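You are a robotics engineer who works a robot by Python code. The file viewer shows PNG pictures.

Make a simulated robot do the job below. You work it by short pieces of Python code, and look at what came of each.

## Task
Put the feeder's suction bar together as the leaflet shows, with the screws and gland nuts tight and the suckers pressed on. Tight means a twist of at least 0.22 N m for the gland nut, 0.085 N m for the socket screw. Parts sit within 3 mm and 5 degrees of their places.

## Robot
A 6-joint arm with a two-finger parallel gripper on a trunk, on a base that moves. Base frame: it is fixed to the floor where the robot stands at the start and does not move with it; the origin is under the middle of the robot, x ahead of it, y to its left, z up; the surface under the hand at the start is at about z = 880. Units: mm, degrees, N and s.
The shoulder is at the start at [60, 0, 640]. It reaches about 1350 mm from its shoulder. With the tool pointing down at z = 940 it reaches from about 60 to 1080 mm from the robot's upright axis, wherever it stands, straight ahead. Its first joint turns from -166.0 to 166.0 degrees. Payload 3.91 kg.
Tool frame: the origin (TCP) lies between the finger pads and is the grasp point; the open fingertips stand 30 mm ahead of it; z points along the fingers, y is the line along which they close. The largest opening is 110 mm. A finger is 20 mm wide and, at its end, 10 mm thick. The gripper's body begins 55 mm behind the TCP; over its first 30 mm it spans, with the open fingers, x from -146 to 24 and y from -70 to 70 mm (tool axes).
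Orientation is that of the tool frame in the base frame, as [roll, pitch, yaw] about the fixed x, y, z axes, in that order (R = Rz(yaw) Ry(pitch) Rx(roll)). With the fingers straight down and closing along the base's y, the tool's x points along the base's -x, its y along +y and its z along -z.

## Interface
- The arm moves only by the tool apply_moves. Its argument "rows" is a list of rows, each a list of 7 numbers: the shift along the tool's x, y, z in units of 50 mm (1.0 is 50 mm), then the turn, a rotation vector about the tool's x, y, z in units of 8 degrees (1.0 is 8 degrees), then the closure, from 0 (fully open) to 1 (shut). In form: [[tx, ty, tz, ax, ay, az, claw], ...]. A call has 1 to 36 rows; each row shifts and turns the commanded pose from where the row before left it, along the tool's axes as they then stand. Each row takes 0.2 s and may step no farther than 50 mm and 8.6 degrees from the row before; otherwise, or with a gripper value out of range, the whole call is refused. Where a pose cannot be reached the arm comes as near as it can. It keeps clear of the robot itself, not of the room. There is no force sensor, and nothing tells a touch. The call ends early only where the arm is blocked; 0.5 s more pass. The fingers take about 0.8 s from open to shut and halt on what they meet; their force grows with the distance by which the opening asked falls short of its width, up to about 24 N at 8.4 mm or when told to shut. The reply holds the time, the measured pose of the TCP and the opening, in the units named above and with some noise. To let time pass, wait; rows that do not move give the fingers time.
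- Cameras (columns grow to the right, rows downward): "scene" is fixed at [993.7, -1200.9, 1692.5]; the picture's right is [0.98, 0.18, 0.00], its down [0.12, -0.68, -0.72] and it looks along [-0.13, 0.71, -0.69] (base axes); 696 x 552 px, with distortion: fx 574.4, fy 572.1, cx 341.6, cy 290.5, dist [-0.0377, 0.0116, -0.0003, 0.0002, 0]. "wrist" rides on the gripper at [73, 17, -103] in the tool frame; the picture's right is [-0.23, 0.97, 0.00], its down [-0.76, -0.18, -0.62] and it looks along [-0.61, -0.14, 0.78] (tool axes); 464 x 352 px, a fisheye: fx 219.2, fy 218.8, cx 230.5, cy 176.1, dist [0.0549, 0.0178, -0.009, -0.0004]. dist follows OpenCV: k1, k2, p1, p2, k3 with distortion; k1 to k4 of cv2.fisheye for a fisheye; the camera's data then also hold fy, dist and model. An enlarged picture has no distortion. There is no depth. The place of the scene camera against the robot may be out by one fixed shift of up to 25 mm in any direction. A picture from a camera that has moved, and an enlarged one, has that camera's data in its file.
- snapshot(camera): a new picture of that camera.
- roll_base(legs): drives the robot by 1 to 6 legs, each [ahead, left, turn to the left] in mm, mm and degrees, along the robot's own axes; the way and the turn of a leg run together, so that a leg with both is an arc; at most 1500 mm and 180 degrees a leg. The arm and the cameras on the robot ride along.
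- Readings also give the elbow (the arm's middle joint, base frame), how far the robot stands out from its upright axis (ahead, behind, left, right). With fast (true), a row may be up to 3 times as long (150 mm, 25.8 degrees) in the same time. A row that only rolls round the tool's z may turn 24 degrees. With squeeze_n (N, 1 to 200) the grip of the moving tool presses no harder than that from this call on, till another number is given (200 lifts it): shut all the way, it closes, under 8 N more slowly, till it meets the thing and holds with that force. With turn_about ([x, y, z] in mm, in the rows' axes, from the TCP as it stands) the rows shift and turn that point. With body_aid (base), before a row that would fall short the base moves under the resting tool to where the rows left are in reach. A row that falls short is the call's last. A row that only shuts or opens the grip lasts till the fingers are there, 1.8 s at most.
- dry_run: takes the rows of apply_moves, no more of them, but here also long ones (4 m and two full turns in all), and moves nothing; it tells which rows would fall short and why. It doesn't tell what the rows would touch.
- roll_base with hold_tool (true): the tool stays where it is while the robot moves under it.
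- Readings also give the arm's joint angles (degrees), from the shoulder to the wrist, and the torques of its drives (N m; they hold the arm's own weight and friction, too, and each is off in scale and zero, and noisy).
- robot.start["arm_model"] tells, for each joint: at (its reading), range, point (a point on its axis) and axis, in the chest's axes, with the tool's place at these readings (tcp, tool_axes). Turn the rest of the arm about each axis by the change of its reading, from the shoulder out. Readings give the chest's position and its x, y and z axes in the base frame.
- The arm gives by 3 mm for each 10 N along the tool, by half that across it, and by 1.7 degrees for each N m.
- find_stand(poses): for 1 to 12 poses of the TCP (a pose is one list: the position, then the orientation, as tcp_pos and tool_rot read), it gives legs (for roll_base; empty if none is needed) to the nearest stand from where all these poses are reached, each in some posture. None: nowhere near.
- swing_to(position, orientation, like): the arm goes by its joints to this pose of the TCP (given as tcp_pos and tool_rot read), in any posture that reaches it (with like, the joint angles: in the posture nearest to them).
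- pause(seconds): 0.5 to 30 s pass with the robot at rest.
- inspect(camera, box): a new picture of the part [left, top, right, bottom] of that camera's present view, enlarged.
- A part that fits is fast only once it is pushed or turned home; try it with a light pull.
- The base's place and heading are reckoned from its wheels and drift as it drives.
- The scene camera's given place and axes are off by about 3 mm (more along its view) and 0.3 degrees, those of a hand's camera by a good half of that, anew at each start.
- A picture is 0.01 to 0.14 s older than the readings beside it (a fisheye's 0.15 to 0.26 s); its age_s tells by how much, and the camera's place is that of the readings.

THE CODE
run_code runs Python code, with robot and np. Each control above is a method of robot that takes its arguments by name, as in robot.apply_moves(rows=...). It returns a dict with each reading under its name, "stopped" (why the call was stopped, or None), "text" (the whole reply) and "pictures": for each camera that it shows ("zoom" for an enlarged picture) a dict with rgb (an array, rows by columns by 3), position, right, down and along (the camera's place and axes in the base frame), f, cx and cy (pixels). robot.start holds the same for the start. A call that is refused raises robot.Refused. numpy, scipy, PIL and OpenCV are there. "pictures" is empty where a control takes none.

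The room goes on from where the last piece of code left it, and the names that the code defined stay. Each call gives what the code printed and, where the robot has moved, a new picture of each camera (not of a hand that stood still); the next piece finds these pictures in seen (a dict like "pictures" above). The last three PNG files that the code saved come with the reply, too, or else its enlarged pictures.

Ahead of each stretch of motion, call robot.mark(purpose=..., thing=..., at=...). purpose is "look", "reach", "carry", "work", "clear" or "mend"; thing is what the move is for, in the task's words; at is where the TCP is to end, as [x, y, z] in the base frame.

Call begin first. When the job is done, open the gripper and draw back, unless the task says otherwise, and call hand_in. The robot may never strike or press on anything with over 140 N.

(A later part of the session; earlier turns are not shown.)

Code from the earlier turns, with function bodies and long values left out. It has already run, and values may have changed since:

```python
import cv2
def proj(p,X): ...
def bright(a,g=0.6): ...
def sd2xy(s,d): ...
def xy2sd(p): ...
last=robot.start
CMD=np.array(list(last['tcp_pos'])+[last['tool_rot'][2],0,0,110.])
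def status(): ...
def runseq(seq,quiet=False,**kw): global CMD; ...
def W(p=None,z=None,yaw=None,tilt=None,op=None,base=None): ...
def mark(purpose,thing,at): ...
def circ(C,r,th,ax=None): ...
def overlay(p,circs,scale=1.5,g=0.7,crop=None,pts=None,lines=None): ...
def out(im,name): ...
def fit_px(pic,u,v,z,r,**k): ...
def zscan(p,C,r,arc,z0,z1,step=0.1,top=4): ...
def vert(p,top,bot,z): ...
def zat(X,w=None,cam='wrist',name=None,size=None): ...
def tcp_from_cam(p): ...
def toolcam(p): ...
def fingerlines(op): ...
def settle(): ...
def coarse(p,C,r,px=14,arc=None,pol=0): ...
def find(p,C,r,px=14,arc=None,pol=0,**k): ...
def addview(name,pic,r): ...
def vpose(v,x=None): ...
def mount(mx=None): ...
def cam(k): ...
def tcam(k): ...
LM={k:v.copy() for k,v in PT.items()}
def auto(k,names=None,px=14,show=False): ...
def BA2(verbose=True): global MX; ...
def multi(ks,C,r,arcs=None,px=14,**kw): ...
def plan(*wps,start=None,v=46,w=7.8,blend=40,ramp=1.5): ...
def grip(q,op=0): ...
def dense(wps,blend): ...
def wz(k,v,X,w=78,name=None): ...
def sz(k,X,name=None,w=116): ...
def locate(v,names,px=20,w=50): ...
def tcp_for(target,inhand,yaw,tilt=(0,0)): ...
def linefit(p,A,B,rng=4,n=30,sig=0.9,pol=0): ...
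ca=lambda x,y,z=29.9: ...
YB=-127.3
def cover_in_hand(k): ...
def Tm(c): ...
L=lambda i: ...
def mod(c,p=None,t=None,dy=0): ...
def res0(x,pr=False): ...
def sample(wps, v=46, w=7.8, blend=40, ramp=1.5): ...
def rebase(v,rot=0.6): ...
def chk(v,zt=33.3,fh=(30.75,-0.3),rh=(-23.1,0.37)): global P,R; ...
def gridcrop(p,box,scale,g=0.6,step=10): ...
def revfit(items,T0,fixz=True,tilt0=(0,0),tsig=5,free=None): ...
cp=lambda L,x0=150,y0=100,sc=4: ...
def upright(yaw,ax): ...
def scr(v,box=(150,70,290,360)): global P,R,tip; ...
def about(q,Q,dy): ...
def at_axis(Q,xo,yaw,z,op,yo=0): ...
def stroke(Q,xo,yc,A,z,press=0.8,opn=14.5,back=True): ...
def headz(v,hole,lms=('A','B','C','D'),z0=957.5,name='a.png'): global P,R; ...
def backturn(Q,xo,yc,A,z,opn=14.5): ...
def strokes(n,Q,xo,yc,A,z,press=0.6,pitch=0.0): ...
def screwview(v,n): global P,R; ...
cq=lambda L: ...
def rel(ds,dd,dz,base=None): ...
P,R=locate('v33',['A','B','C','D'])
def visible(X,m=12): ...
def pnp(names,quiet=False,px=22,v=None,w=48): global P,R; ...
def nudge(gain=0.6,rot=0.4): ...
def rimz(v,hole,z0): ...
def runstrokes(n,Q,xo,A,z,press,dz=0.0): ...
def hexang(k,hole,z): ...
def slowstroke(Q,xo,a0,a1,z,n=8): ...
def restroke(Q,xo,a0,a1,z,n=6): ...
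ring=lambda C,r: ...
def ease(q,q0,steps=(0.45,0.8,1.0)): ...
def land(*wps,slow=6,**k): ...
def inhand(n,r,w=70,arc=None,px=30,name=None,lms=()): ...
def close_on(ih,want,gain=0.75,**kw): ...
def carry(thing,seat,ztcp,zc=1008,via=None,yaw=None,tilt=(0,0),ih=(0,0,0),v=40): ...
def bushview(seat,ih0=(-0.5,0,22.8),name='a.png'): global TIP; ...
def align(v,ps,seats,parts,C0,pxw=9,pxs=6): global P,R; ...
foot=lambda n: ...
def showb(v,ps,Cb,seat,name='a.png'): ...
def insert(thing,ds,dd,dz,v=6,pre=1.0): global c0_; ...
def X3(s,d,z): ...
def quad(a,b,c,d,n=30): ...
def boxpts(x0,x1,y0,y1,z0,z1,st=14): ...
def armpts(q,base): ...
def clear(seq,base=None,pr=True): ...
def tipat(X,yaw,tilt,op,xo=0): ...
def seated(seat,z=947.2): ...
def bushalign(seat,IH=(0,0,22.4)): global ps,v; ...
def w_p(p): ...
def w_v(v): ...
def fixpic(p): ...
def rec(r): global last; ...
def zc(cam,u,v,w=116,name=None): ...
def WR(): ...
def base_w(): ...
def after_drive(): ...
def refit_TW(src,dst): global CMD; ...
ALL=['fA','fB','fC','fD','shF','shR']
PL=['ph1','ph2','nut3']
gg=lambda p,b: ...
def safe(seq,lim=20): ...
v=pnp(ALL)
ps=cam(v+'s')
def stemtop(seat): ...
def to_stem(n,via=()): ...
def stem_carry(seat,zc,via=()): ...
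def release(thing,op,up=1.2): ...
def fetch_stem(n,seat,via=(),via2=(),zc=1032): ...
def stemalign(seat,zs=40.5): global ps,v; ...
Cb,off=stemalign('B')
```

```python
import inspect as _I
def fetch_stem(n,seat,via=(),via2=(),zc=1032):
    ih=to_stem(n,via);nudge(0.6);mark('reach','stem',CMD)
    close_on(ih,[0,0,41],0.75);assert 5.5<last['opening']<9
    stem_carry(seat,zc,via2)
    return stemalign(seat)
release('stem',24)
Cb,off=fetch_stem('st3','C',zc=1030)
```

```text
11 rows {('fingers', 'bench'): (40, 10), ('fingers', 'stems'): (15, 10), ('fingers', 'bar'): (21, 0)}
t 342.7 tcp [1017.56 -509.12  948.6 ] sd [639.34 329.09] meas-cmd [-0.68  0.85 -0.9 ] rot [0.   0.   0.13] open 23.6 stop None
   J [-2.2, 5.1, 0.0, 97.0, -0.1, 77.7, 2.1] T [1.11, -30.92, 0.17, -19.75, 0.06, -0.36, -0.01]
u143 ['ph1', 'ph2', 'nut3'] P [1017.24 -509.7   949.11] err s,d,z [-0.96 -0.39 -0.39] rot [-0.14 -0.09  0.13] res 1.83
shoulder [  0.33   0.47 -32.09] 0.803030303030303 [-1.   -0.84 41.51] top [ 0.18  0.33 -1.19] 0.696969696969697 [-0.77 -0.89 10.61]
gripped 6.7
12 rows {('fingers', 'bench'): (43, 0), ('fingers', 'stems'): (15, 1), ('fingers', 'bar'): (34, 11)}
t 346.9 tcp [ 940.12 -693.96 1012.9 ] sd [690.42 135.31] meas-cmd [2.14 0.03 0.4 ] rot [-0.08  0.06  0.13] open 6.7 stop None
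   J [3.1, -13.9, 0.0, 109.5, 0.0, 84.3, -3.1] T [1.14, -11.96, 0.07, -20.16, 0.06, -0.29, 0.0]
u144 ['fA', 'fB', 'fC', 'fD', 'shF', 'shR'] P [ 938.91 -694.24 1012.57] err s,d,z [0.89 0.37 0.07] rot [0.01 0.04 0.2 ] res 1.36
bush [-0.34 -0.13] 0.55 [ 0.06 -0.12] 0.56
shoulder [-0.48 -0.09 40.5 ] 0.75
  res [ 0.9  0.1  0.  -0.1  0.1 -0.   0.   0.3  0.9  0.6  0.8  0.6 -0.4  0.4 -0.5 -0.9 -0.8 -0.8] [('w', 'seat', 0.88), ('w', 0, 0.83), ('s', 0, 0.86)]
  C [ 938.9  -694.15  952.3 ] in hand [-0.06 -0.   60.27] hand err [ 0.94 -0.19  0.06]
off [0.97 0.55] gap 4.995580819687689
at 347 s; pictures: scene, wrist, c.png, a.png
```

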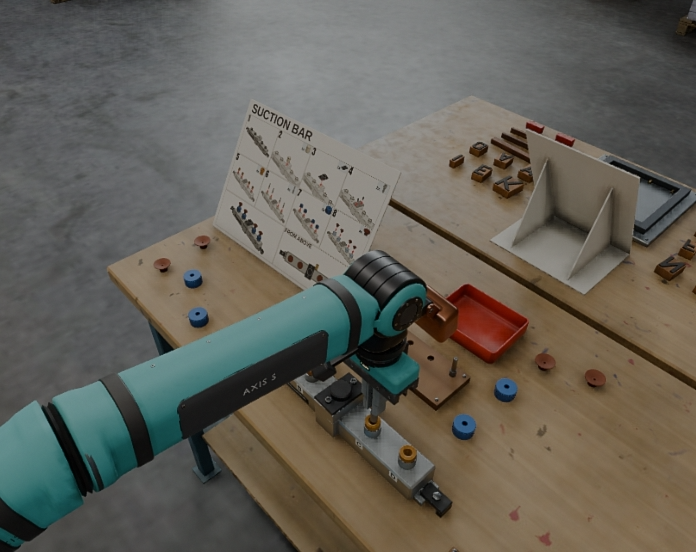

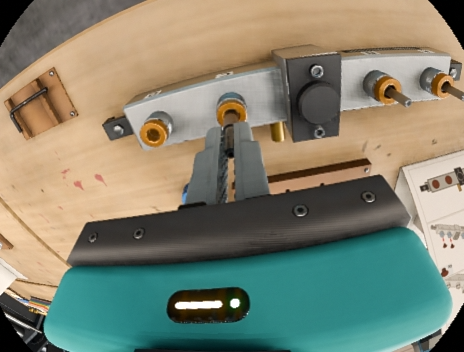

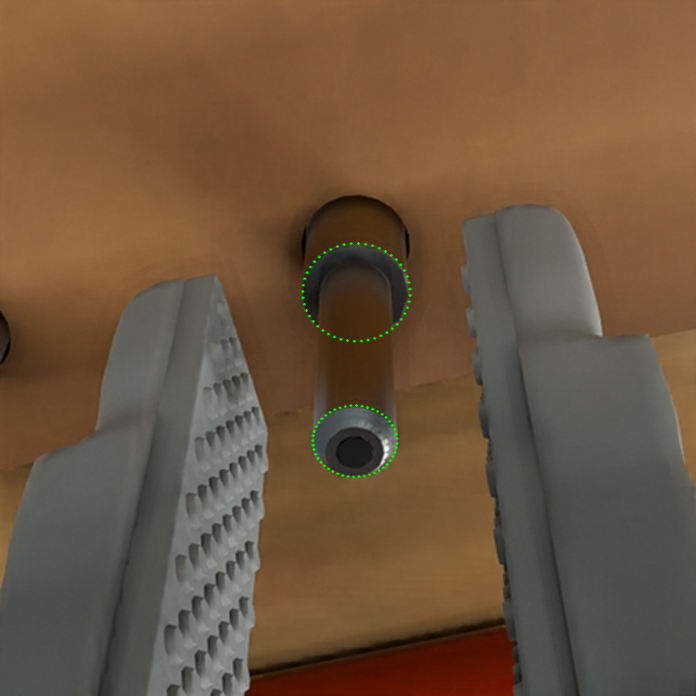

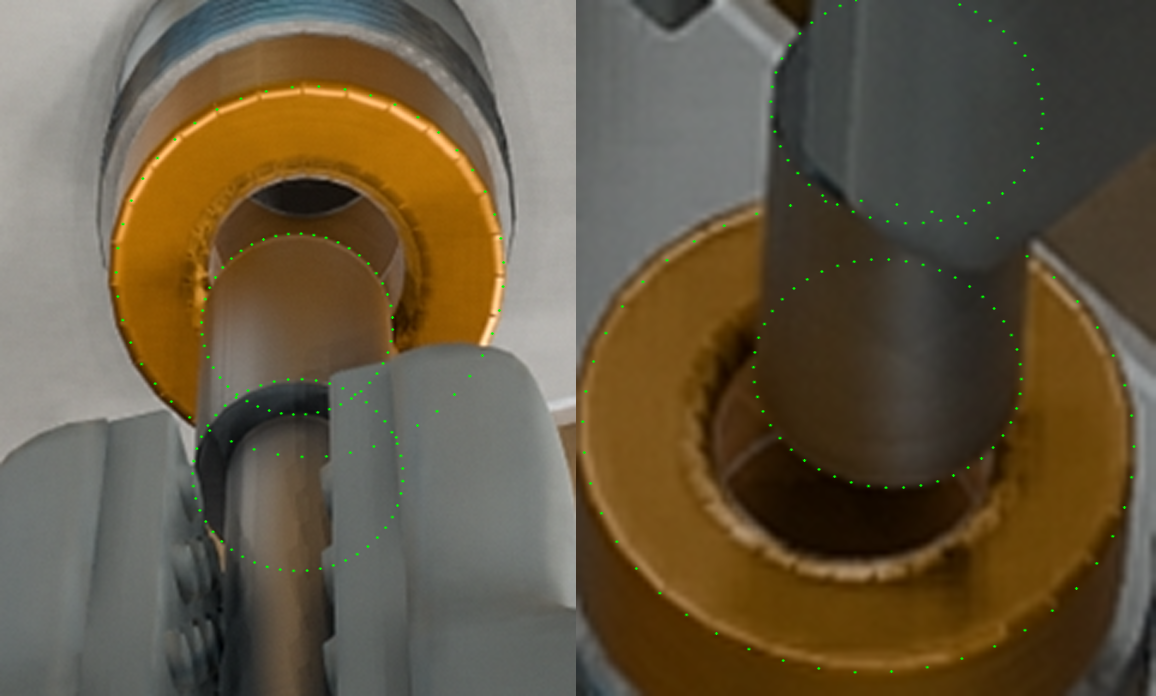

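```python
CMD[:3]=P
insert('stem',-0.9,-0.4,Cb[2]-921+1.2,v=8,pre=2)
stemtop('C')
```

```text
t 349.0 tcp [ 937.82 -694.09  983.1 ] sd [688.68 133.8 ] meas-cmd [-0.14 -0.14  3.03] rot [ 0.02 -0.14  0.23] open 6.7 stop None
   J [2.9, -13.9, 0.0, 112.6, -0.2, 81.2, -2.9] T [0.85, -6.58, 0.44, -14.74, 0.3, -0.42, -0.01]
u145 ['fA', 'fB', 'fC', 'fD', 'shF', 'shR'] P [ 937.26 -694.84  982.66] err s,d,z [-0.01 -1.14  2.59] rot [ 0.11 -0.14  0.2 ] res 2.14
top [(969.8, 70.1), (971.7, 150.2)] foot z by hand 922.8585929791923
at 349 s; pictures: scene, wrist, a.png
```

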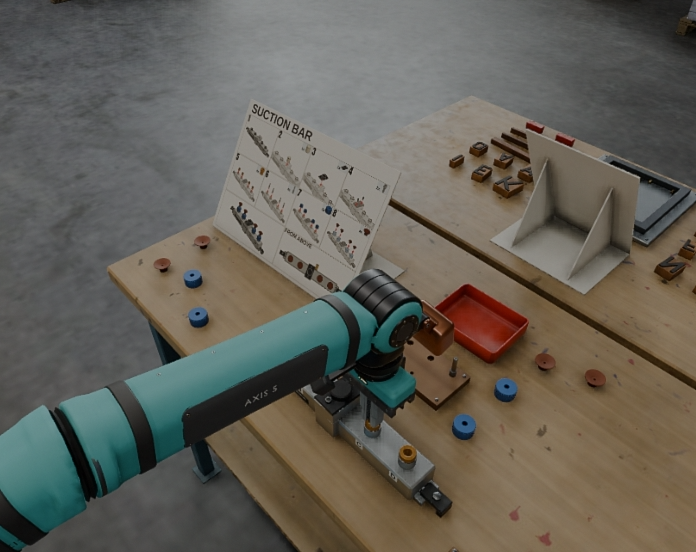

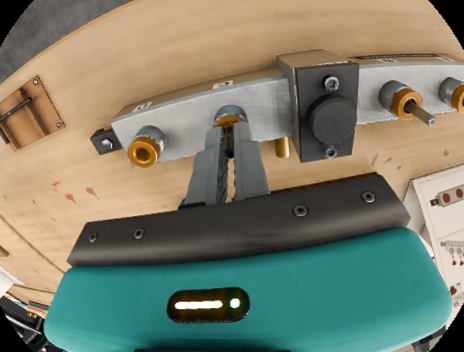

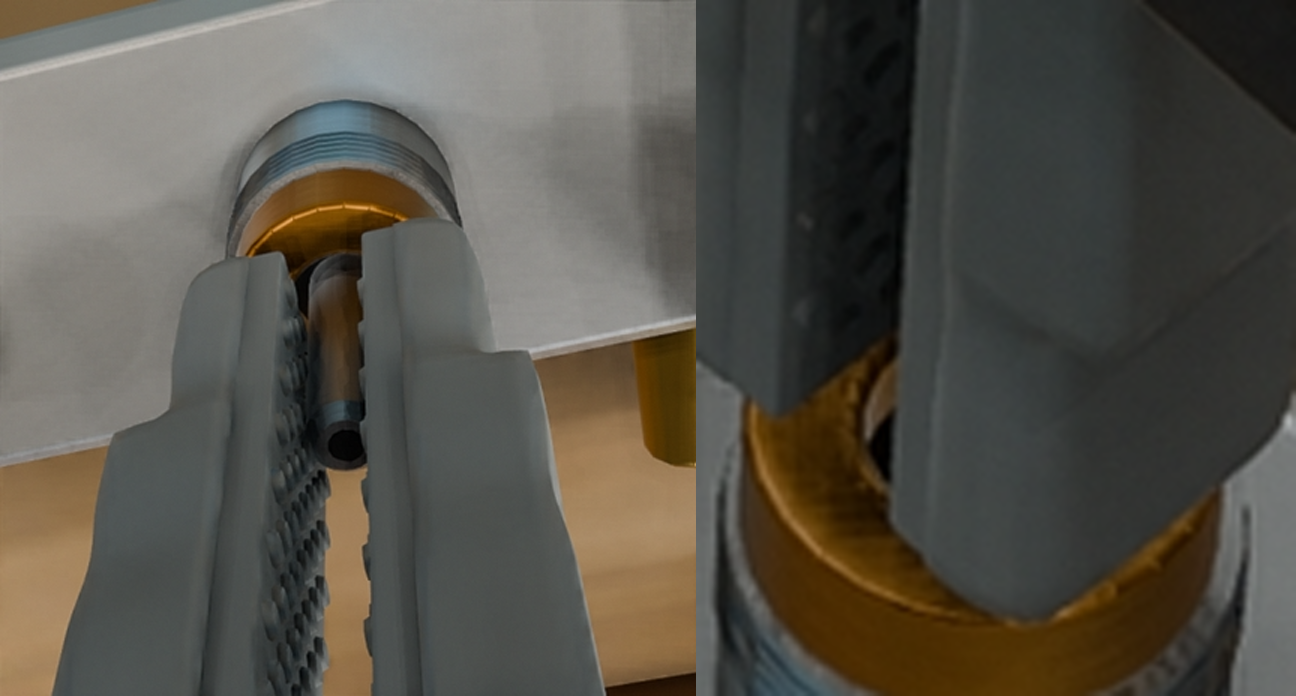

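```python
release('stem',24)
Cb,off=fetch_stem('st4','D',zc=1026)
```

```text
10 rows {('fingers', 'bench'): (40, 9), ('fingers', 'stems'): (14, 6), ('fingers', 'bar'): (23, 0)}
t 352.8 tcp [1058.79 -539.03  947.4 ] sd [690.26 330.47] meas-cmd [ 0.32  0.88 -2.1 ] rot [-0.14 -0.02 -0.37] open 23.6 stop None
   J [2.3, 5.2, 0.0, 97.0, -0.1, 77.7, -1.8] T [1.23, -30.91, 0.39, -19.82, 0.06, -0.33, 0.01]
u146 ['ph1', 'ph2', 'nut3'] P [1058.44 -540.27  948.21] err s,d,z [ 0.19 -0.3  -1.29] rot [-0.22 -0.1  -0.38] res 2.01
shoulder [  0.16   0.12 -32.1 ] 0.6515151515151515 [-0.57  0.29 40.61] top [ 0.02 -0.05 -1.2 ] 0.6666666666666666 [-0.3   0.19  9.71]
gripped 6.5
12 rows {('fingers', 'bench'): (43, 0), ('fingers', 'stems'): (15, 1), ('fingers', 'bar'): (38, 11)}
t 357.1 tcp [ 997.35 -737.44 1012.8 ] sd [762.3  135.65] meas-cmd [1.17 0.69 0.3 ] rot [0.12 0.16 0.13] open 6.5 stop None
   J [12.1, -13.0, 0.0, 108.8, 0.1, 84.1, -12.2] T [1.25, -12.76, 0.28, -20.33, 0.17, -0.34, 0.03]
u147 ['fB', 'fC', 'fD', 'shF', 'shR'] P [ 996.68 -738.13 1012.22] err s,d,z [ 0.39  0.3  -0.28] rot [0.17 0.11 0.19] res 2.10
bush [-0.11 -0.06] 0.64 [0.35 0.11] 0.67
shoulder [-0.06 -0.09 40.5 ] 0.8
  res [-0.   0.3 -0.  -1.2  0.9 -0.6  1.2  0.6  1.5  0.9 -0.4  0.4 -0.5 -0.9 -0.9 -0.7] [('w', 'seat', 0.91), ('w', 0, 0.72), ('s', 0, 0.76)]
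  C [ 996.3  -738.36  952.53] in hand [ 0.45 -0.05 59.69] hand err [ 0.44 -0.02 -0.28]
off [ 0.11 -0.14] gap 5.227363038267072
at 357 s; pictures: scene, wrist, c.png, a.png
```

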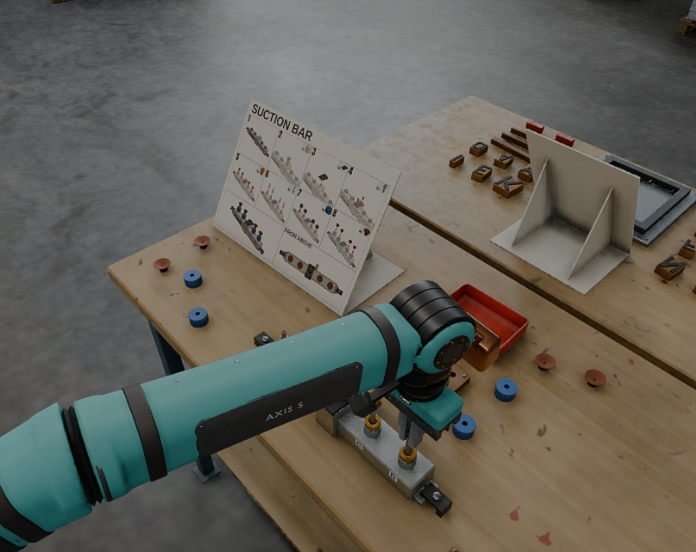

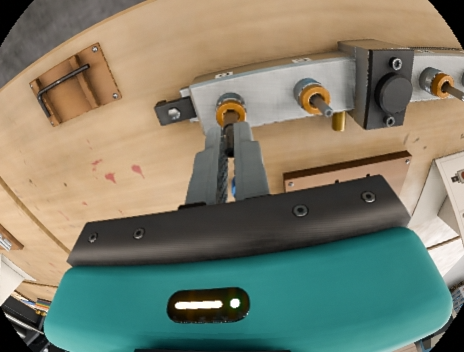

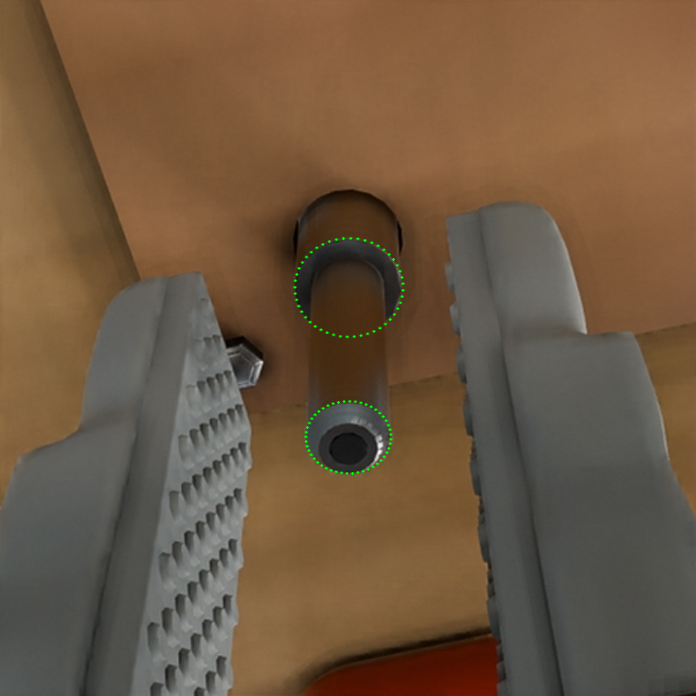

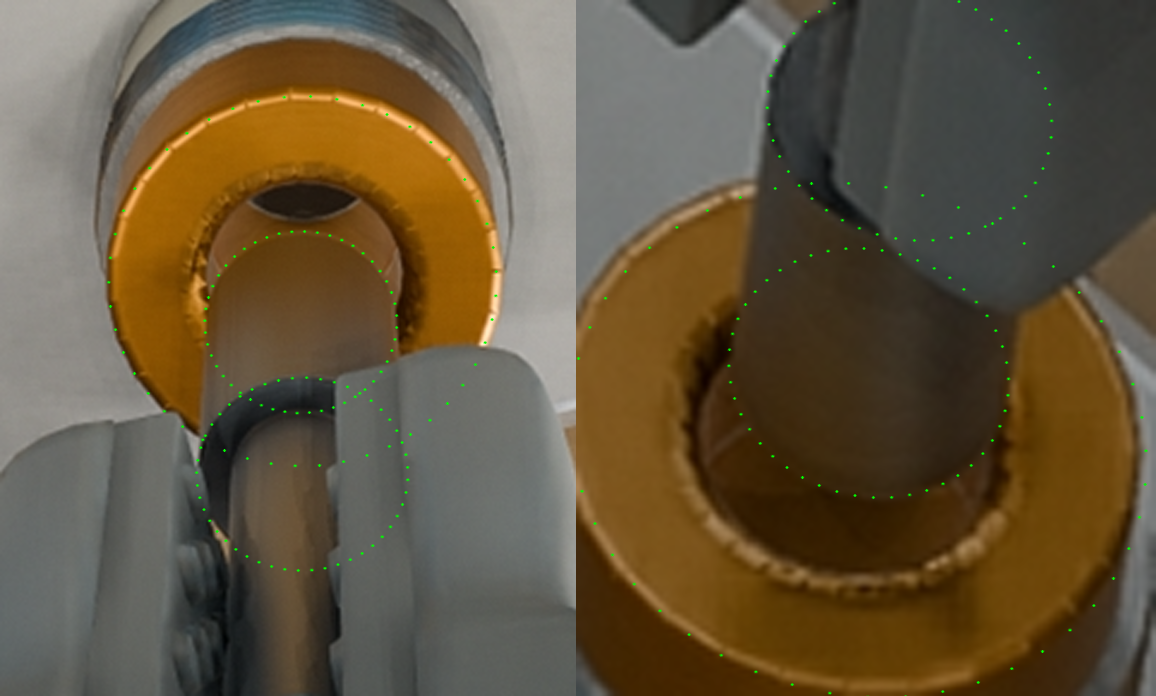

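```python
CMD[:3]=P
insert('stem',-0.1,0.1,Cb[2]-921+1.0,v=8,pre=2)
stemtop('D')
r=robot.inspect(camera='scene',box=[222,160,400,320]);im=bright(r['pictures']['zoom']['rgb'],0.7);out(cv2.resize(im,None,fx=1.6,fy=1.6,interpolation=cv2.INTER_CUBIC),'b.png')
for n in ['nut1','nut2','nut3','nut4']: print(n,LM[n],xy2sd(LM[n]))
print({k:(xy2sd(LM[k]),LM[k][2]) for k in LM})
```

```text
t 359.3 tcp [ 995.75 -737.06  982.5 ] sd [760.79 134.98] meas-cmd [-0.87  0.95  2.81] rot [0.06 0.08 0.03] open 6.5 stop None
   J [12.1, -12.9, 0.0, 111.8, 0.0, 80.9, -12.1] T [0.69, -7.98, 0.08, -14.94, 0.21, -0.36, 0.05]
u148 ['fB', 'fC', 'fD', 'shF', 'shR'] P [ 996.24 -738.14  982.32] err s,d,z [-0.22 -0.33  2.63] rot [0.09 0.02 0.21] res 2.18
top [(970.5, 73.8), (972.3, 174.3)] foot z by hand 922.5228578724608
nut1 [ 518.51 -382.56  901.59] [166.37 125.7 ]
nut2 [1150.91 -554.11  901.59] [772.52 374.57]
nut3 [1082.16 -641.62  901.59] [771.25 263.3 ]
nut4 [ 569.33 -485.68  901.6 ] [269.47  74.82]
{'B': (array([544.7 , 133.13]), np.float64(937.7376498288728)), 'C': (array([688.75, 133.98]), np.float64(937.7400629657342)), 'D': (array([761.79, 134.4 ]), np.float64(937.7459231100531)), 'bore': (array([616.71, 133.55]), np.float64(942.6221609519205)), 'bush2': (array([438.35, 544.17]), np.float64(905.2673958327323)), 'bush3': (array([525.73, 459.05]), np.float64(905.2657932347502)), 'cFL': (array([595.04,  96.2 ]), np.float64(942.6198632782574)), 'cFR': (array([638.97,  95.88]), np.float64(942.6242394416693)), 'cRR': (array([639.08, 171.48]), np.float64(942.6208632447897)), 'filt': (array([888.95, 316.82]), np.float64(913.8885926358438)), 'hF': (array([616.86, 106.57]), np.float64(942.6147570960849)), 'hR': (array([616.65, 160.52]), np.float64(942.6232955320389)), 'nut2': (array([772.52, 374.57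]), np.float64(901.5879548691171)), 'nut3': (array([771.25, 263.3 ]), np.float64(901.5913764798578)), 'sc1': (array([590.74, 278.67]), np.float64(908.2557094256595)), 'sc2': (array([640.88, 278.86]), np.float64(908.2613199291177)), 'st1': (array([540.29, 328.58]), np.float64(939.696417119565)), 'st2': (array([590.47, 328.66]), np.float64(939.6996766586807)), 'st3': (array([640.4 , 328.83]), np.float64(939.6946675185591)), 'st4': (array([690.54, 329.57]), np.float64(939.6970024087371)), 'A': (array([471.74, 132.66]), np.float64(937.7502009772874)), 'nut1': (array([166.37, 125.7 ]), np.float64(901.5896658740166)), 'bush1': (array([22.12, 63.81]), np.float64(905.2665946369273)), 'bush4': (array([ 70.79, 552.07]), np.float64(905.3)), 'nut4': (array([269.47,  74.82]), np.float64(901.6000000000001)), 'shF': (array([616.86, 106.57]), np.float64(954.1)), 'shR': (array([616.65, 160.52]), np.float64(954.1)), 'fA': (array([471.74, 132.66]), np.float64(920.6)), 'fB': (array([544.7 , 133.13]), np.float64(920.6)), 'fC': (array([688.75, 133.98]), np.float64(920.6)), 'fD': (array([761.79, 134.4 ]), np.float64(920.6)), 'ph1': (array([590.61, 278.76]), np.float64(896.0)), 'ph2': (array([640.62, 279.09]), np.float64(895.9999999999999))}
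at 359 s; pictures: scene, wrist, a.png, b.png
```

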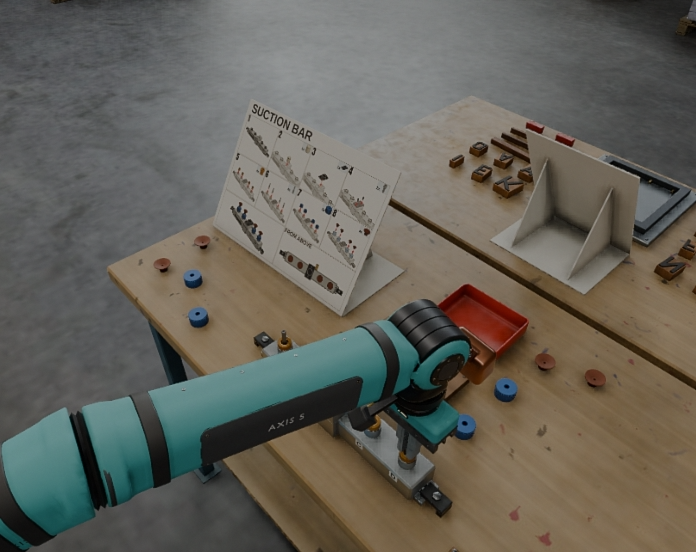

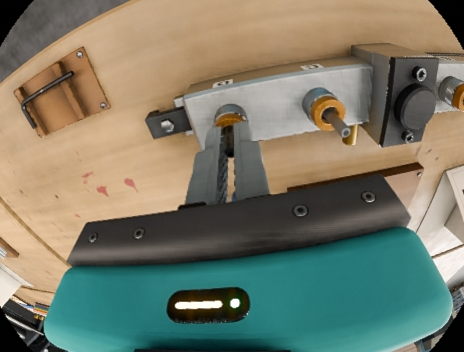

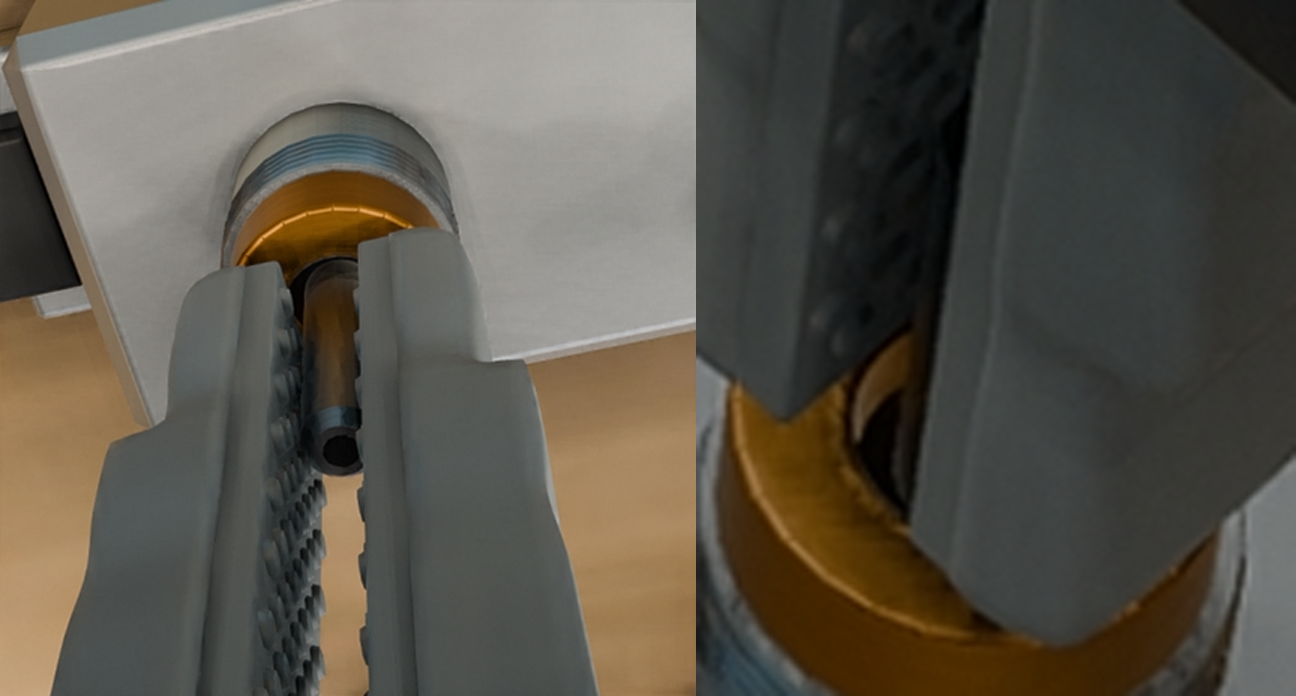

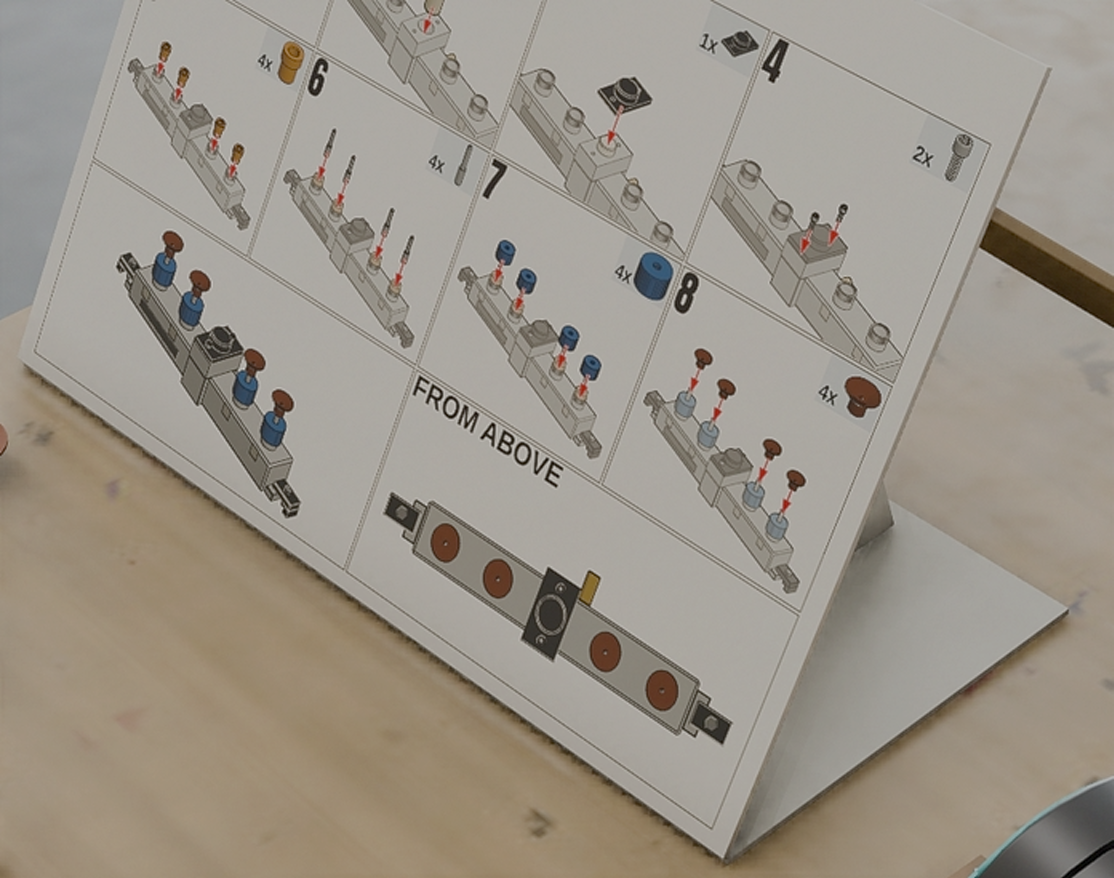

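```python
def to_nut(n,via=(),yaw=YB,lms=(),zup=1014,op=52,b0=9):
    g_=W(LM[n][:2],916.5,yaw,[0,0],op);mark('reach','gland nut',g_)
    seq=land(W(z=zup),*[W(x,zup) for x in via],W(g_[:2],975,base=g_),g_,blend=[b0]+[50]*len(via)+[25],v=42,slow=8);safe(seq)
    runseq(seq,quiet=True);settle();status()
    return nut_look(n,lms)
def nut_look(n,lms=()):
    global v
    v=pnp(lms);wz(v+'b',v,LM[n],90);pw=cam(v+'b')
    f=find(pw,LM[n],17.6,16,arc=(-180,180));f2=find(pw,f['C'],4.6,6,arc=(-180,180))
    print('rim',f['C']-LM[n],f['r'],f['inl'],R.T@(f['C']-P),'hole',f2['r'],f2['inl'],R.T@(f2['C']-P))
    out(overlay(pw,[(f['C'],f['r']),(f2['C'],f2['r'])],1.5),'c.png')
    return R.T@(f['C']-P)
release('stem',52)
ih=to_nut('nut3',lms=['ph1','ph2'])
```

```text
9 rows {('hand', 'stems'): (34, 8), ('fingers', 'bench'): (7, 8), ('fingers', 'bar'): (30, 0)}
t 362.7 tcp [1082.94 -638.79  916.5 ] sd [770.14 266.02] meas-cmd [0.78 2.83 0.  ] rot [0.   0.   0.13] open 51.5 stop None
   J [10.3, 0.4, 0.0, 105.8, 0.0, 73.6, -10.4] T [1.23, -25.91, 0.32, -19.79, 0.07, -0.31, -0.02]
u149 ['ph1', 'ph2'] P [1082.59 -640.2   916.2 ] err s,d,z [-0.52  1.39 -0.3 ] rot [-0.02 -0.05  0.14] res 0.35
rim [-0.34  0.    0.  ] 17.84837150003563 0.75 [ 1.61 -0.23 14.61] hole 4.534087582701647 0.8666666666666667 [ 1.55 -0.22 14.61]
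at 363 s; pictures: scene, wrist, c.png
```

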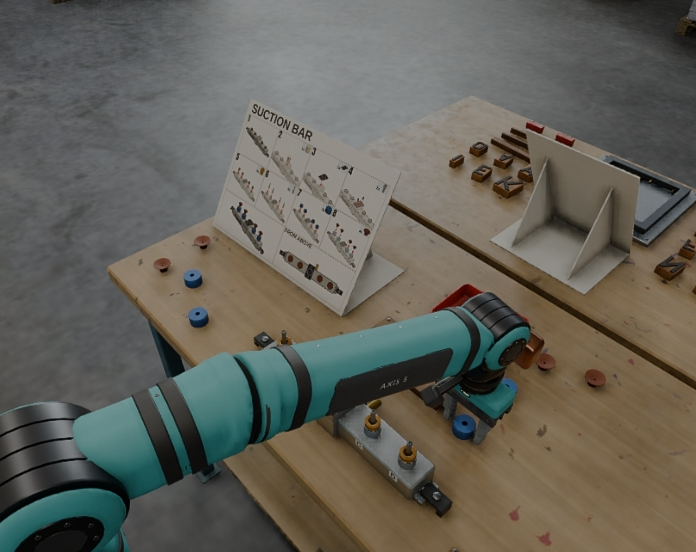

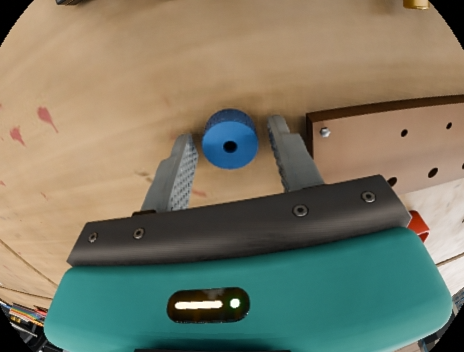

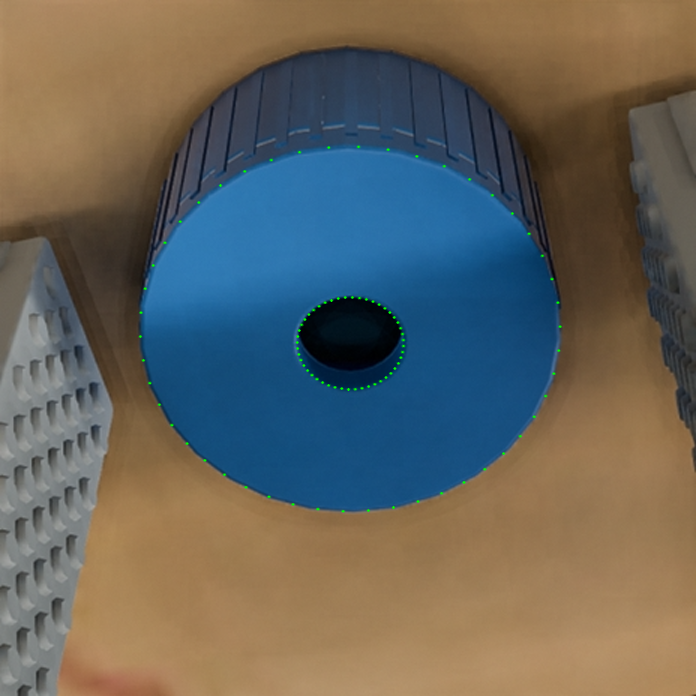

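```python
for s_ in 'CD': sz('free'+s_,np.r_[LM[s_][:2],958])
def nut_carry(seat,via=(),zh=1015.5,zc=1028):
    h=W(LM[seat][:2],zh,YB,[0,0]);mark('carry','gland nut',h)
    seq=land(W(z=zc-8),*[W(x,zc) for x in via],W(h[:2],zc,base=h),h,blend=[45]+[60]*len(via)+[8],v=42,slow=4);safe(seq)
    # the nut's lower rim must pass over the stems
    for q in seq:
        for s_ in 'ABCD':
            if np.linalg.norm(q[:2]-LM[s_][:2])<45: assert q[2]-35.7>977,(q,s_)
    runseq(seq,quiet=True);settle();status()
nudge(0.6);mark('reach','gland nut',CMD)
close_on(ih,[0,0,14.6],0.8);assert 31<last['opening']<37
nut_carry('D')
v=pnp(ALL);wz(v+'b',v,P+R@[0,0,38],110);sz(v+'s',np.r_[LM['D'][:2],975])
out(np.hstack([overlay(cam(v+'b'),[],1.5),cv2.resize(bright(cam(v+'s')['rgb'],0.6),(696,696))]),'a.png')
out(np.hstack([bright(cam('free'+s_)['rgb'],0.6) for s_ in 'CD']),'b.png')
```

```text
gripped 35.0
9 rows {('hand', 'stems'): (46, 0), ('fingers', 'bench'): (20, 0), ('fingers', 'bar'): (40, 8)}
t 366.9 tcp [ 995.16 -737.87 1016.  ] sd [760.82 133.98] meas-cmd [-1.03  0.26  0.5 ] rot [-0.22  0.04  0.13] open 35.0 stop None
   J [12.0, -13.0, 0.0, 108.4, 0.0, 84.6, -12.1] T [1.13, -12.89, 0.29, -20.29, 0.09, -0.33, -0.03]
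u150 ['fB', 'fC', 'fD', 'shF', 'shR'] P [ 995.77 -737.92 1015.63] err s,d,z [-0.46 -0.09  0.13] rot [-0.11  0.07  0.16] res 2.53
at 367 s; pictures: scene, wrist, a.png, b.png
```

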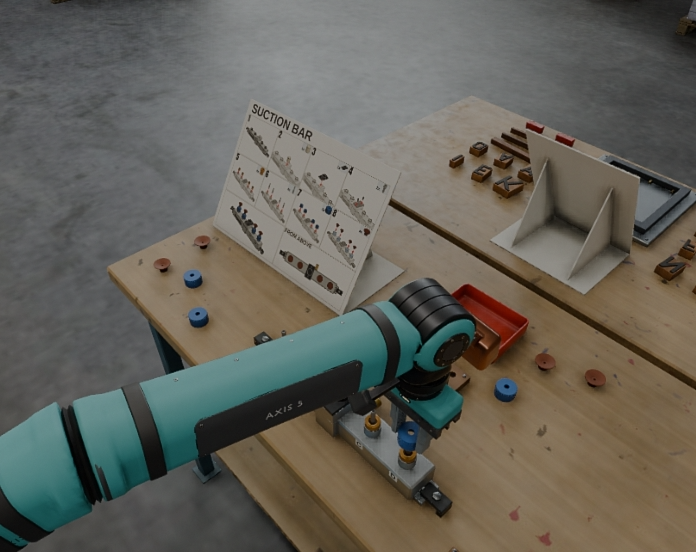

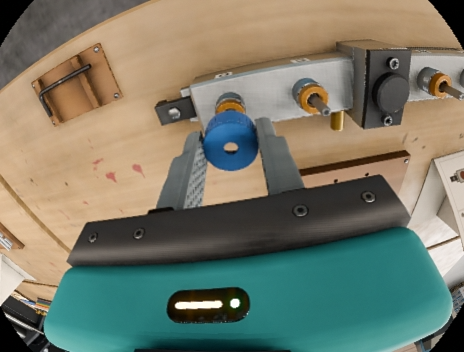

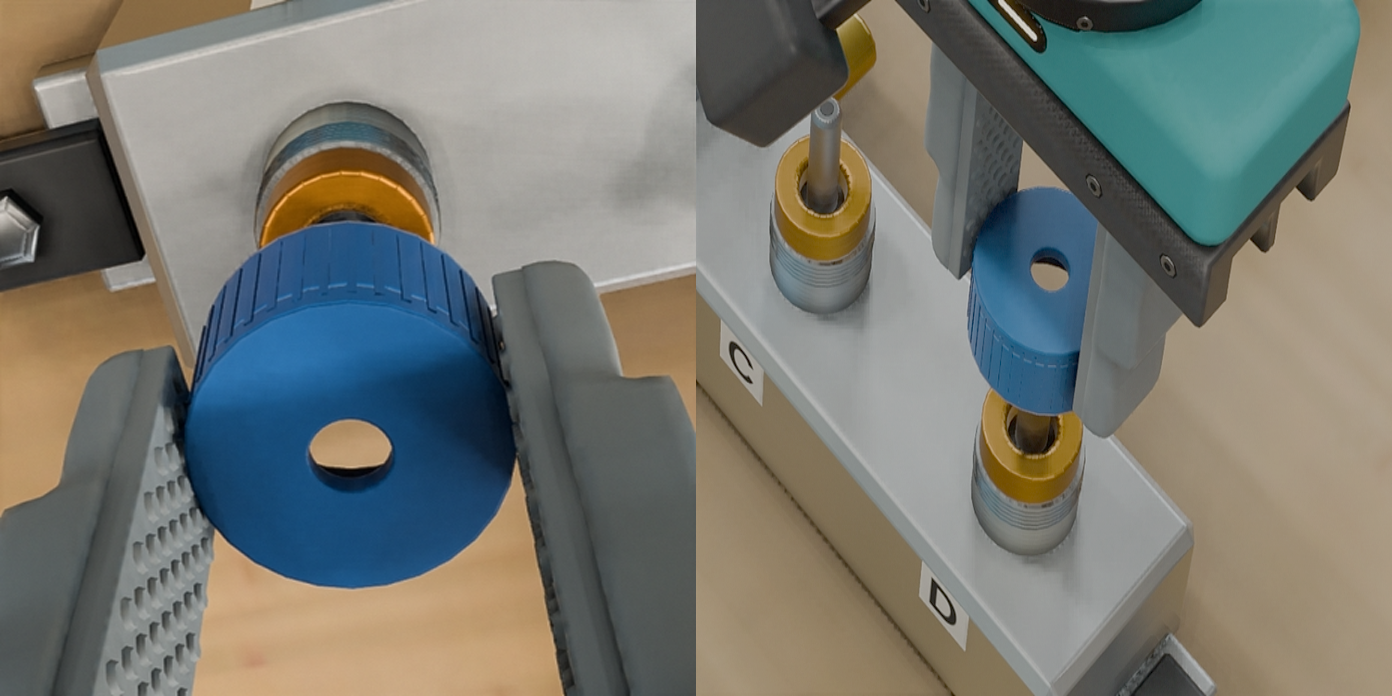

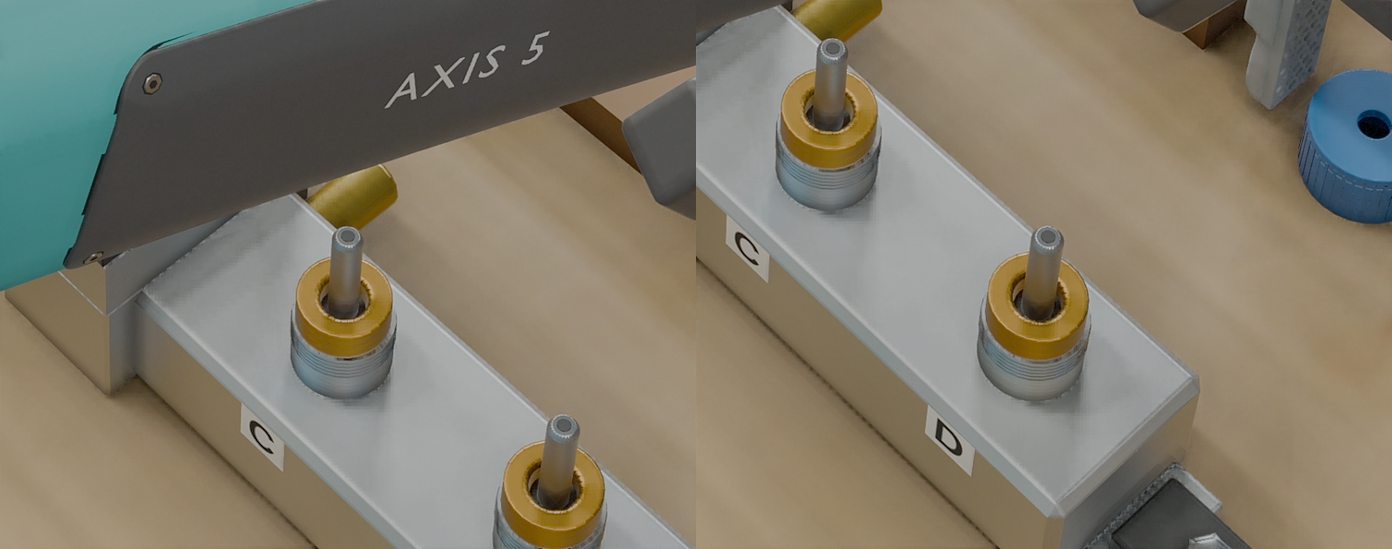

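```python
def nutalign(seat,zt=14.6,fresh=True):
    global v,ps
    if fresh:
        v=pnp(ALL);wz(v+'b',v,P+R@[0,0,38],110);sz(v+'s',np.r_[LM[seat][:2],975])
    ps=cam(v+'s');pw=cam(v+'b')
    fb=find(ps,np.r_[LM[seat][:2],947.0],12.2,4,arc=(-100,100),fixr=True);fw=find(pw,np.r_[LM[seat][:2],947.0],12.2,6,arc=(-70,70),fixr=True)
    print('bush',xy2sd(fb['C'])-xy2sd(LM[seat]),round(fb['inl'],2),xy2sd(fw['C'])-xy2sd(LM[seat]),round(fw['inl'],2))
    f=find(pw,P+R@[0,0,zt],17.75,14,arc=(-180,180));print('rim r',f['r'],f['inl'],R.T@(f['C']-P))
    C=align(v,ps,[foot(seat)],[(0,17.75,(-180,180),None),(0,4.55,(-180,180),(-180,180)),(21,17.75,(-60,60),(-70,20))],f['C'],pxw=4,pxs=6)
    off=xy2sd(C)-xy2sd(LM[seat]);print('off',off,'gap',C[2]-21-973.5)
    cs=[(C,17.75),(C,4.55),(C-[0,0,21],17.75),(np.r_[LM[seat][:2],947.0],12.2)];u,w=proj(ps,np.r_[LM[seat][:2],972])[0]
    a=overlay(cam(v+'b'),cs,1.5);b=overlay(ps,cs,3,g=0.6,crop=(round(u)-100,round(w)-116,round(u)+100,round(w)+116));out(np.hstack([a,cv2.resize(b,(600,a.shape[0]))]),'a.png')
    return C,off
C,off=nutalign('D',fresh=False)
for s_ in 'CD':
    f=find(cam('free'+s_),np.r_[LM[s_][:2],973.3],2.0,5,arc=(-180,180));print(s_,xy2sd(f['C'])-xy2sd(LM[s_]),f['r'],f['inl'])
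    f=find(cam('free'+s_),np.r_[LM[s_][:2],947.0],12.2,4,arc=(-130,130),fixr=True);print(s_,xy2sd(f['C'])-xy2sd(LM[s_]),f['r'],f['inl'])
print(xy2sd(ps['position']))
```

```text
bush [-0.32 -0.17] 0.48 [-0.14 -0.13] 0.89
rim r 17.760586285104402 0.7583333333333333 [ 0.01 -0.02 14.6 ]
  res [ 0.3  0.  -0.3 -1.2 -0.1 -0.   0.5  0.8  0.2  1.1 -0.5 -1.5  1.8  0.8  0.6  0.2 -0.1  0.1 -0.7 -0.7 -0.6 -0.2] [('w', 'seat', 0.98), ('w', 0, 0.76), ('w', 0, 0.78), ('s', 0, 0.67), ('w', 21, 0.82), ('s', 21, 0.87)]
  C [ 995.68 -738.1  1000.95] in hand [ 0.14 -0.03 14.67] hand err [-0.43  0.19  0.12]
off [-0.42 -0.28] gap 6.447868638407726
C [-0.82  0.02] 1.7737414280260677 1.0
C [-0.3  -0.17] 12.2 0.47674418604651164
D [-0.97 -0.16] 2.48026760137075 0.6083333333333333
D [ 0.04 -0.05] 12.2 0.7093023255813954
[1021.82 -234.25]
at 367 s; pictures: a.png
```

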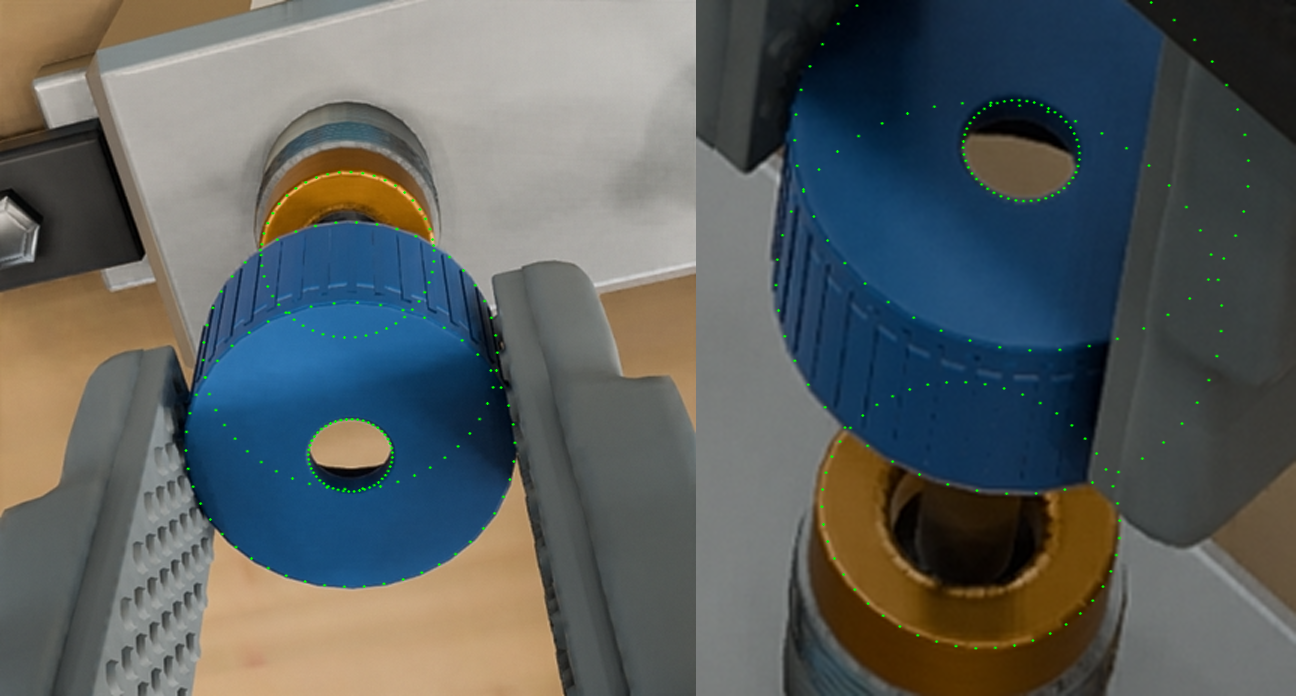

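```python
def nutz(seat,name='a.png',zt=None):
    global v
    v=pnp(ALL);wz(v+'b',v,P+R@[0,0,26],100);pw=cam(v+'b');sz(v+'s',np.r_[LM[seat][:2],945]);ps=cam(v+'s')
    f=find(pw,P+R@[0,0,14.6 if zt is None else zt],17.75,20,arc=(-130,130));print('rim r %.2f inl %.2f'%(f['r'],f['inl']),'in hand',R.T@(f['C']-P),'off',xy2sd(f['C'])-xy2sd(LM[seat]),'z',f['C'][2])
    print('zscan wrist top',zscan(pw,LM[seat],17.75,(-40,40),945,968,top=2),'bottom',zscan(pw,LM[seat],17.75,(-40,40),924,944,top=2))
    print('zscan scene top',zscan(ps,LM[seat],17.75,(-40,40),945,968,top=2),'bottom',zscan(ps,LM[seat],17.75,(-40,40),924,944,top=2))
    u,w=proj(ps,np.r_[LM[seat][:2],948])[0];b=overlay(ps,[],3,g=0.6,crop=(round(u)-100,round(w)-116,round(u)+100,round(w)+116))
    out(np.hstack([overlay(pw,[(f['C'],f['r'])],1.5),cv2.resize(b,(600,696))]),name)
    return f['C']
CMD[:3]=P
c0_=CMD.copy();t=rel(0.1,0.2,-(C[2]-958.6));mark('work','gland nut',t)
m1=rel(0.1,0.2,-20);m2=rel(0.1,0.2,-27)
seq=np.vstack([plan(m1,v=10,ramp=1.5),plan(m2,start=m1,v=4,ramp=0.5),plan(t,start=m2,v=6,ramp=1)]);print(seq[:,2])
```

```text
[1013.07 1005.62  998.17  995.62  993.62  990.62  988.62  986.24  980.94  975.64  973.27]
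at 367 s; pictures: none, as the robot has not moved
```

```python
def nut_down(C,ds,dd,zend=958.6):
    global c0_
    c0_=CMD.copy();t=rel(ds,dd,-(C[2]-zend));mark('work','gland nut',t)
    zs=[C[2]-3.5,C[2]-10,984,979.5,976.5,974,971,967,963,960.3,zend]
    seq=np.array([rel(ds,dd,z-C[2]) for z in zs])
    runseq(seq,quiet=True);settle();status()
nut_down(C,0.1,0.2)
C=nutz('D')
```

```text
t 369.8 tcp [ 996.45 -737.25  972.8 ] sd [761.47 135.25] meas-cmd [ 0.49  0.6  -0.47] rot [0.   0.   0.13] open 35.0 stop None
   J [12.2, -12.9, 0.0, 112.8, 0.1, 80.0, -12.3] T [1.46, -12.21, 0.16, -17.95, -0.15, 0.05, -0.01]
u151 ['fC', 'fD', 'shF', 'shR'] P [ 995.82 -738.98  973.22] err s,d,z [ 0.58 -0.99 -0.05] rot [ 0.   -0.05  0.18] res 2.15
rim r 17.88 inl 0.60 in hand [-0.09 -0.12 14.6 ] off [ 0.36 -0.8 ] z 958.6212928342838
zscan wrist top [(955.9, 15.0), (956.8, 15.3)] bottom [(932.1, 41.0), (935.9, 30.9)]
zscan scene top [(953.2, 12.2), (957.0, 21.1)] bottom [(935.1, 16.9), (936.3, 34.1)]
at 370 s; pictures: scene, wrist, a.png
```

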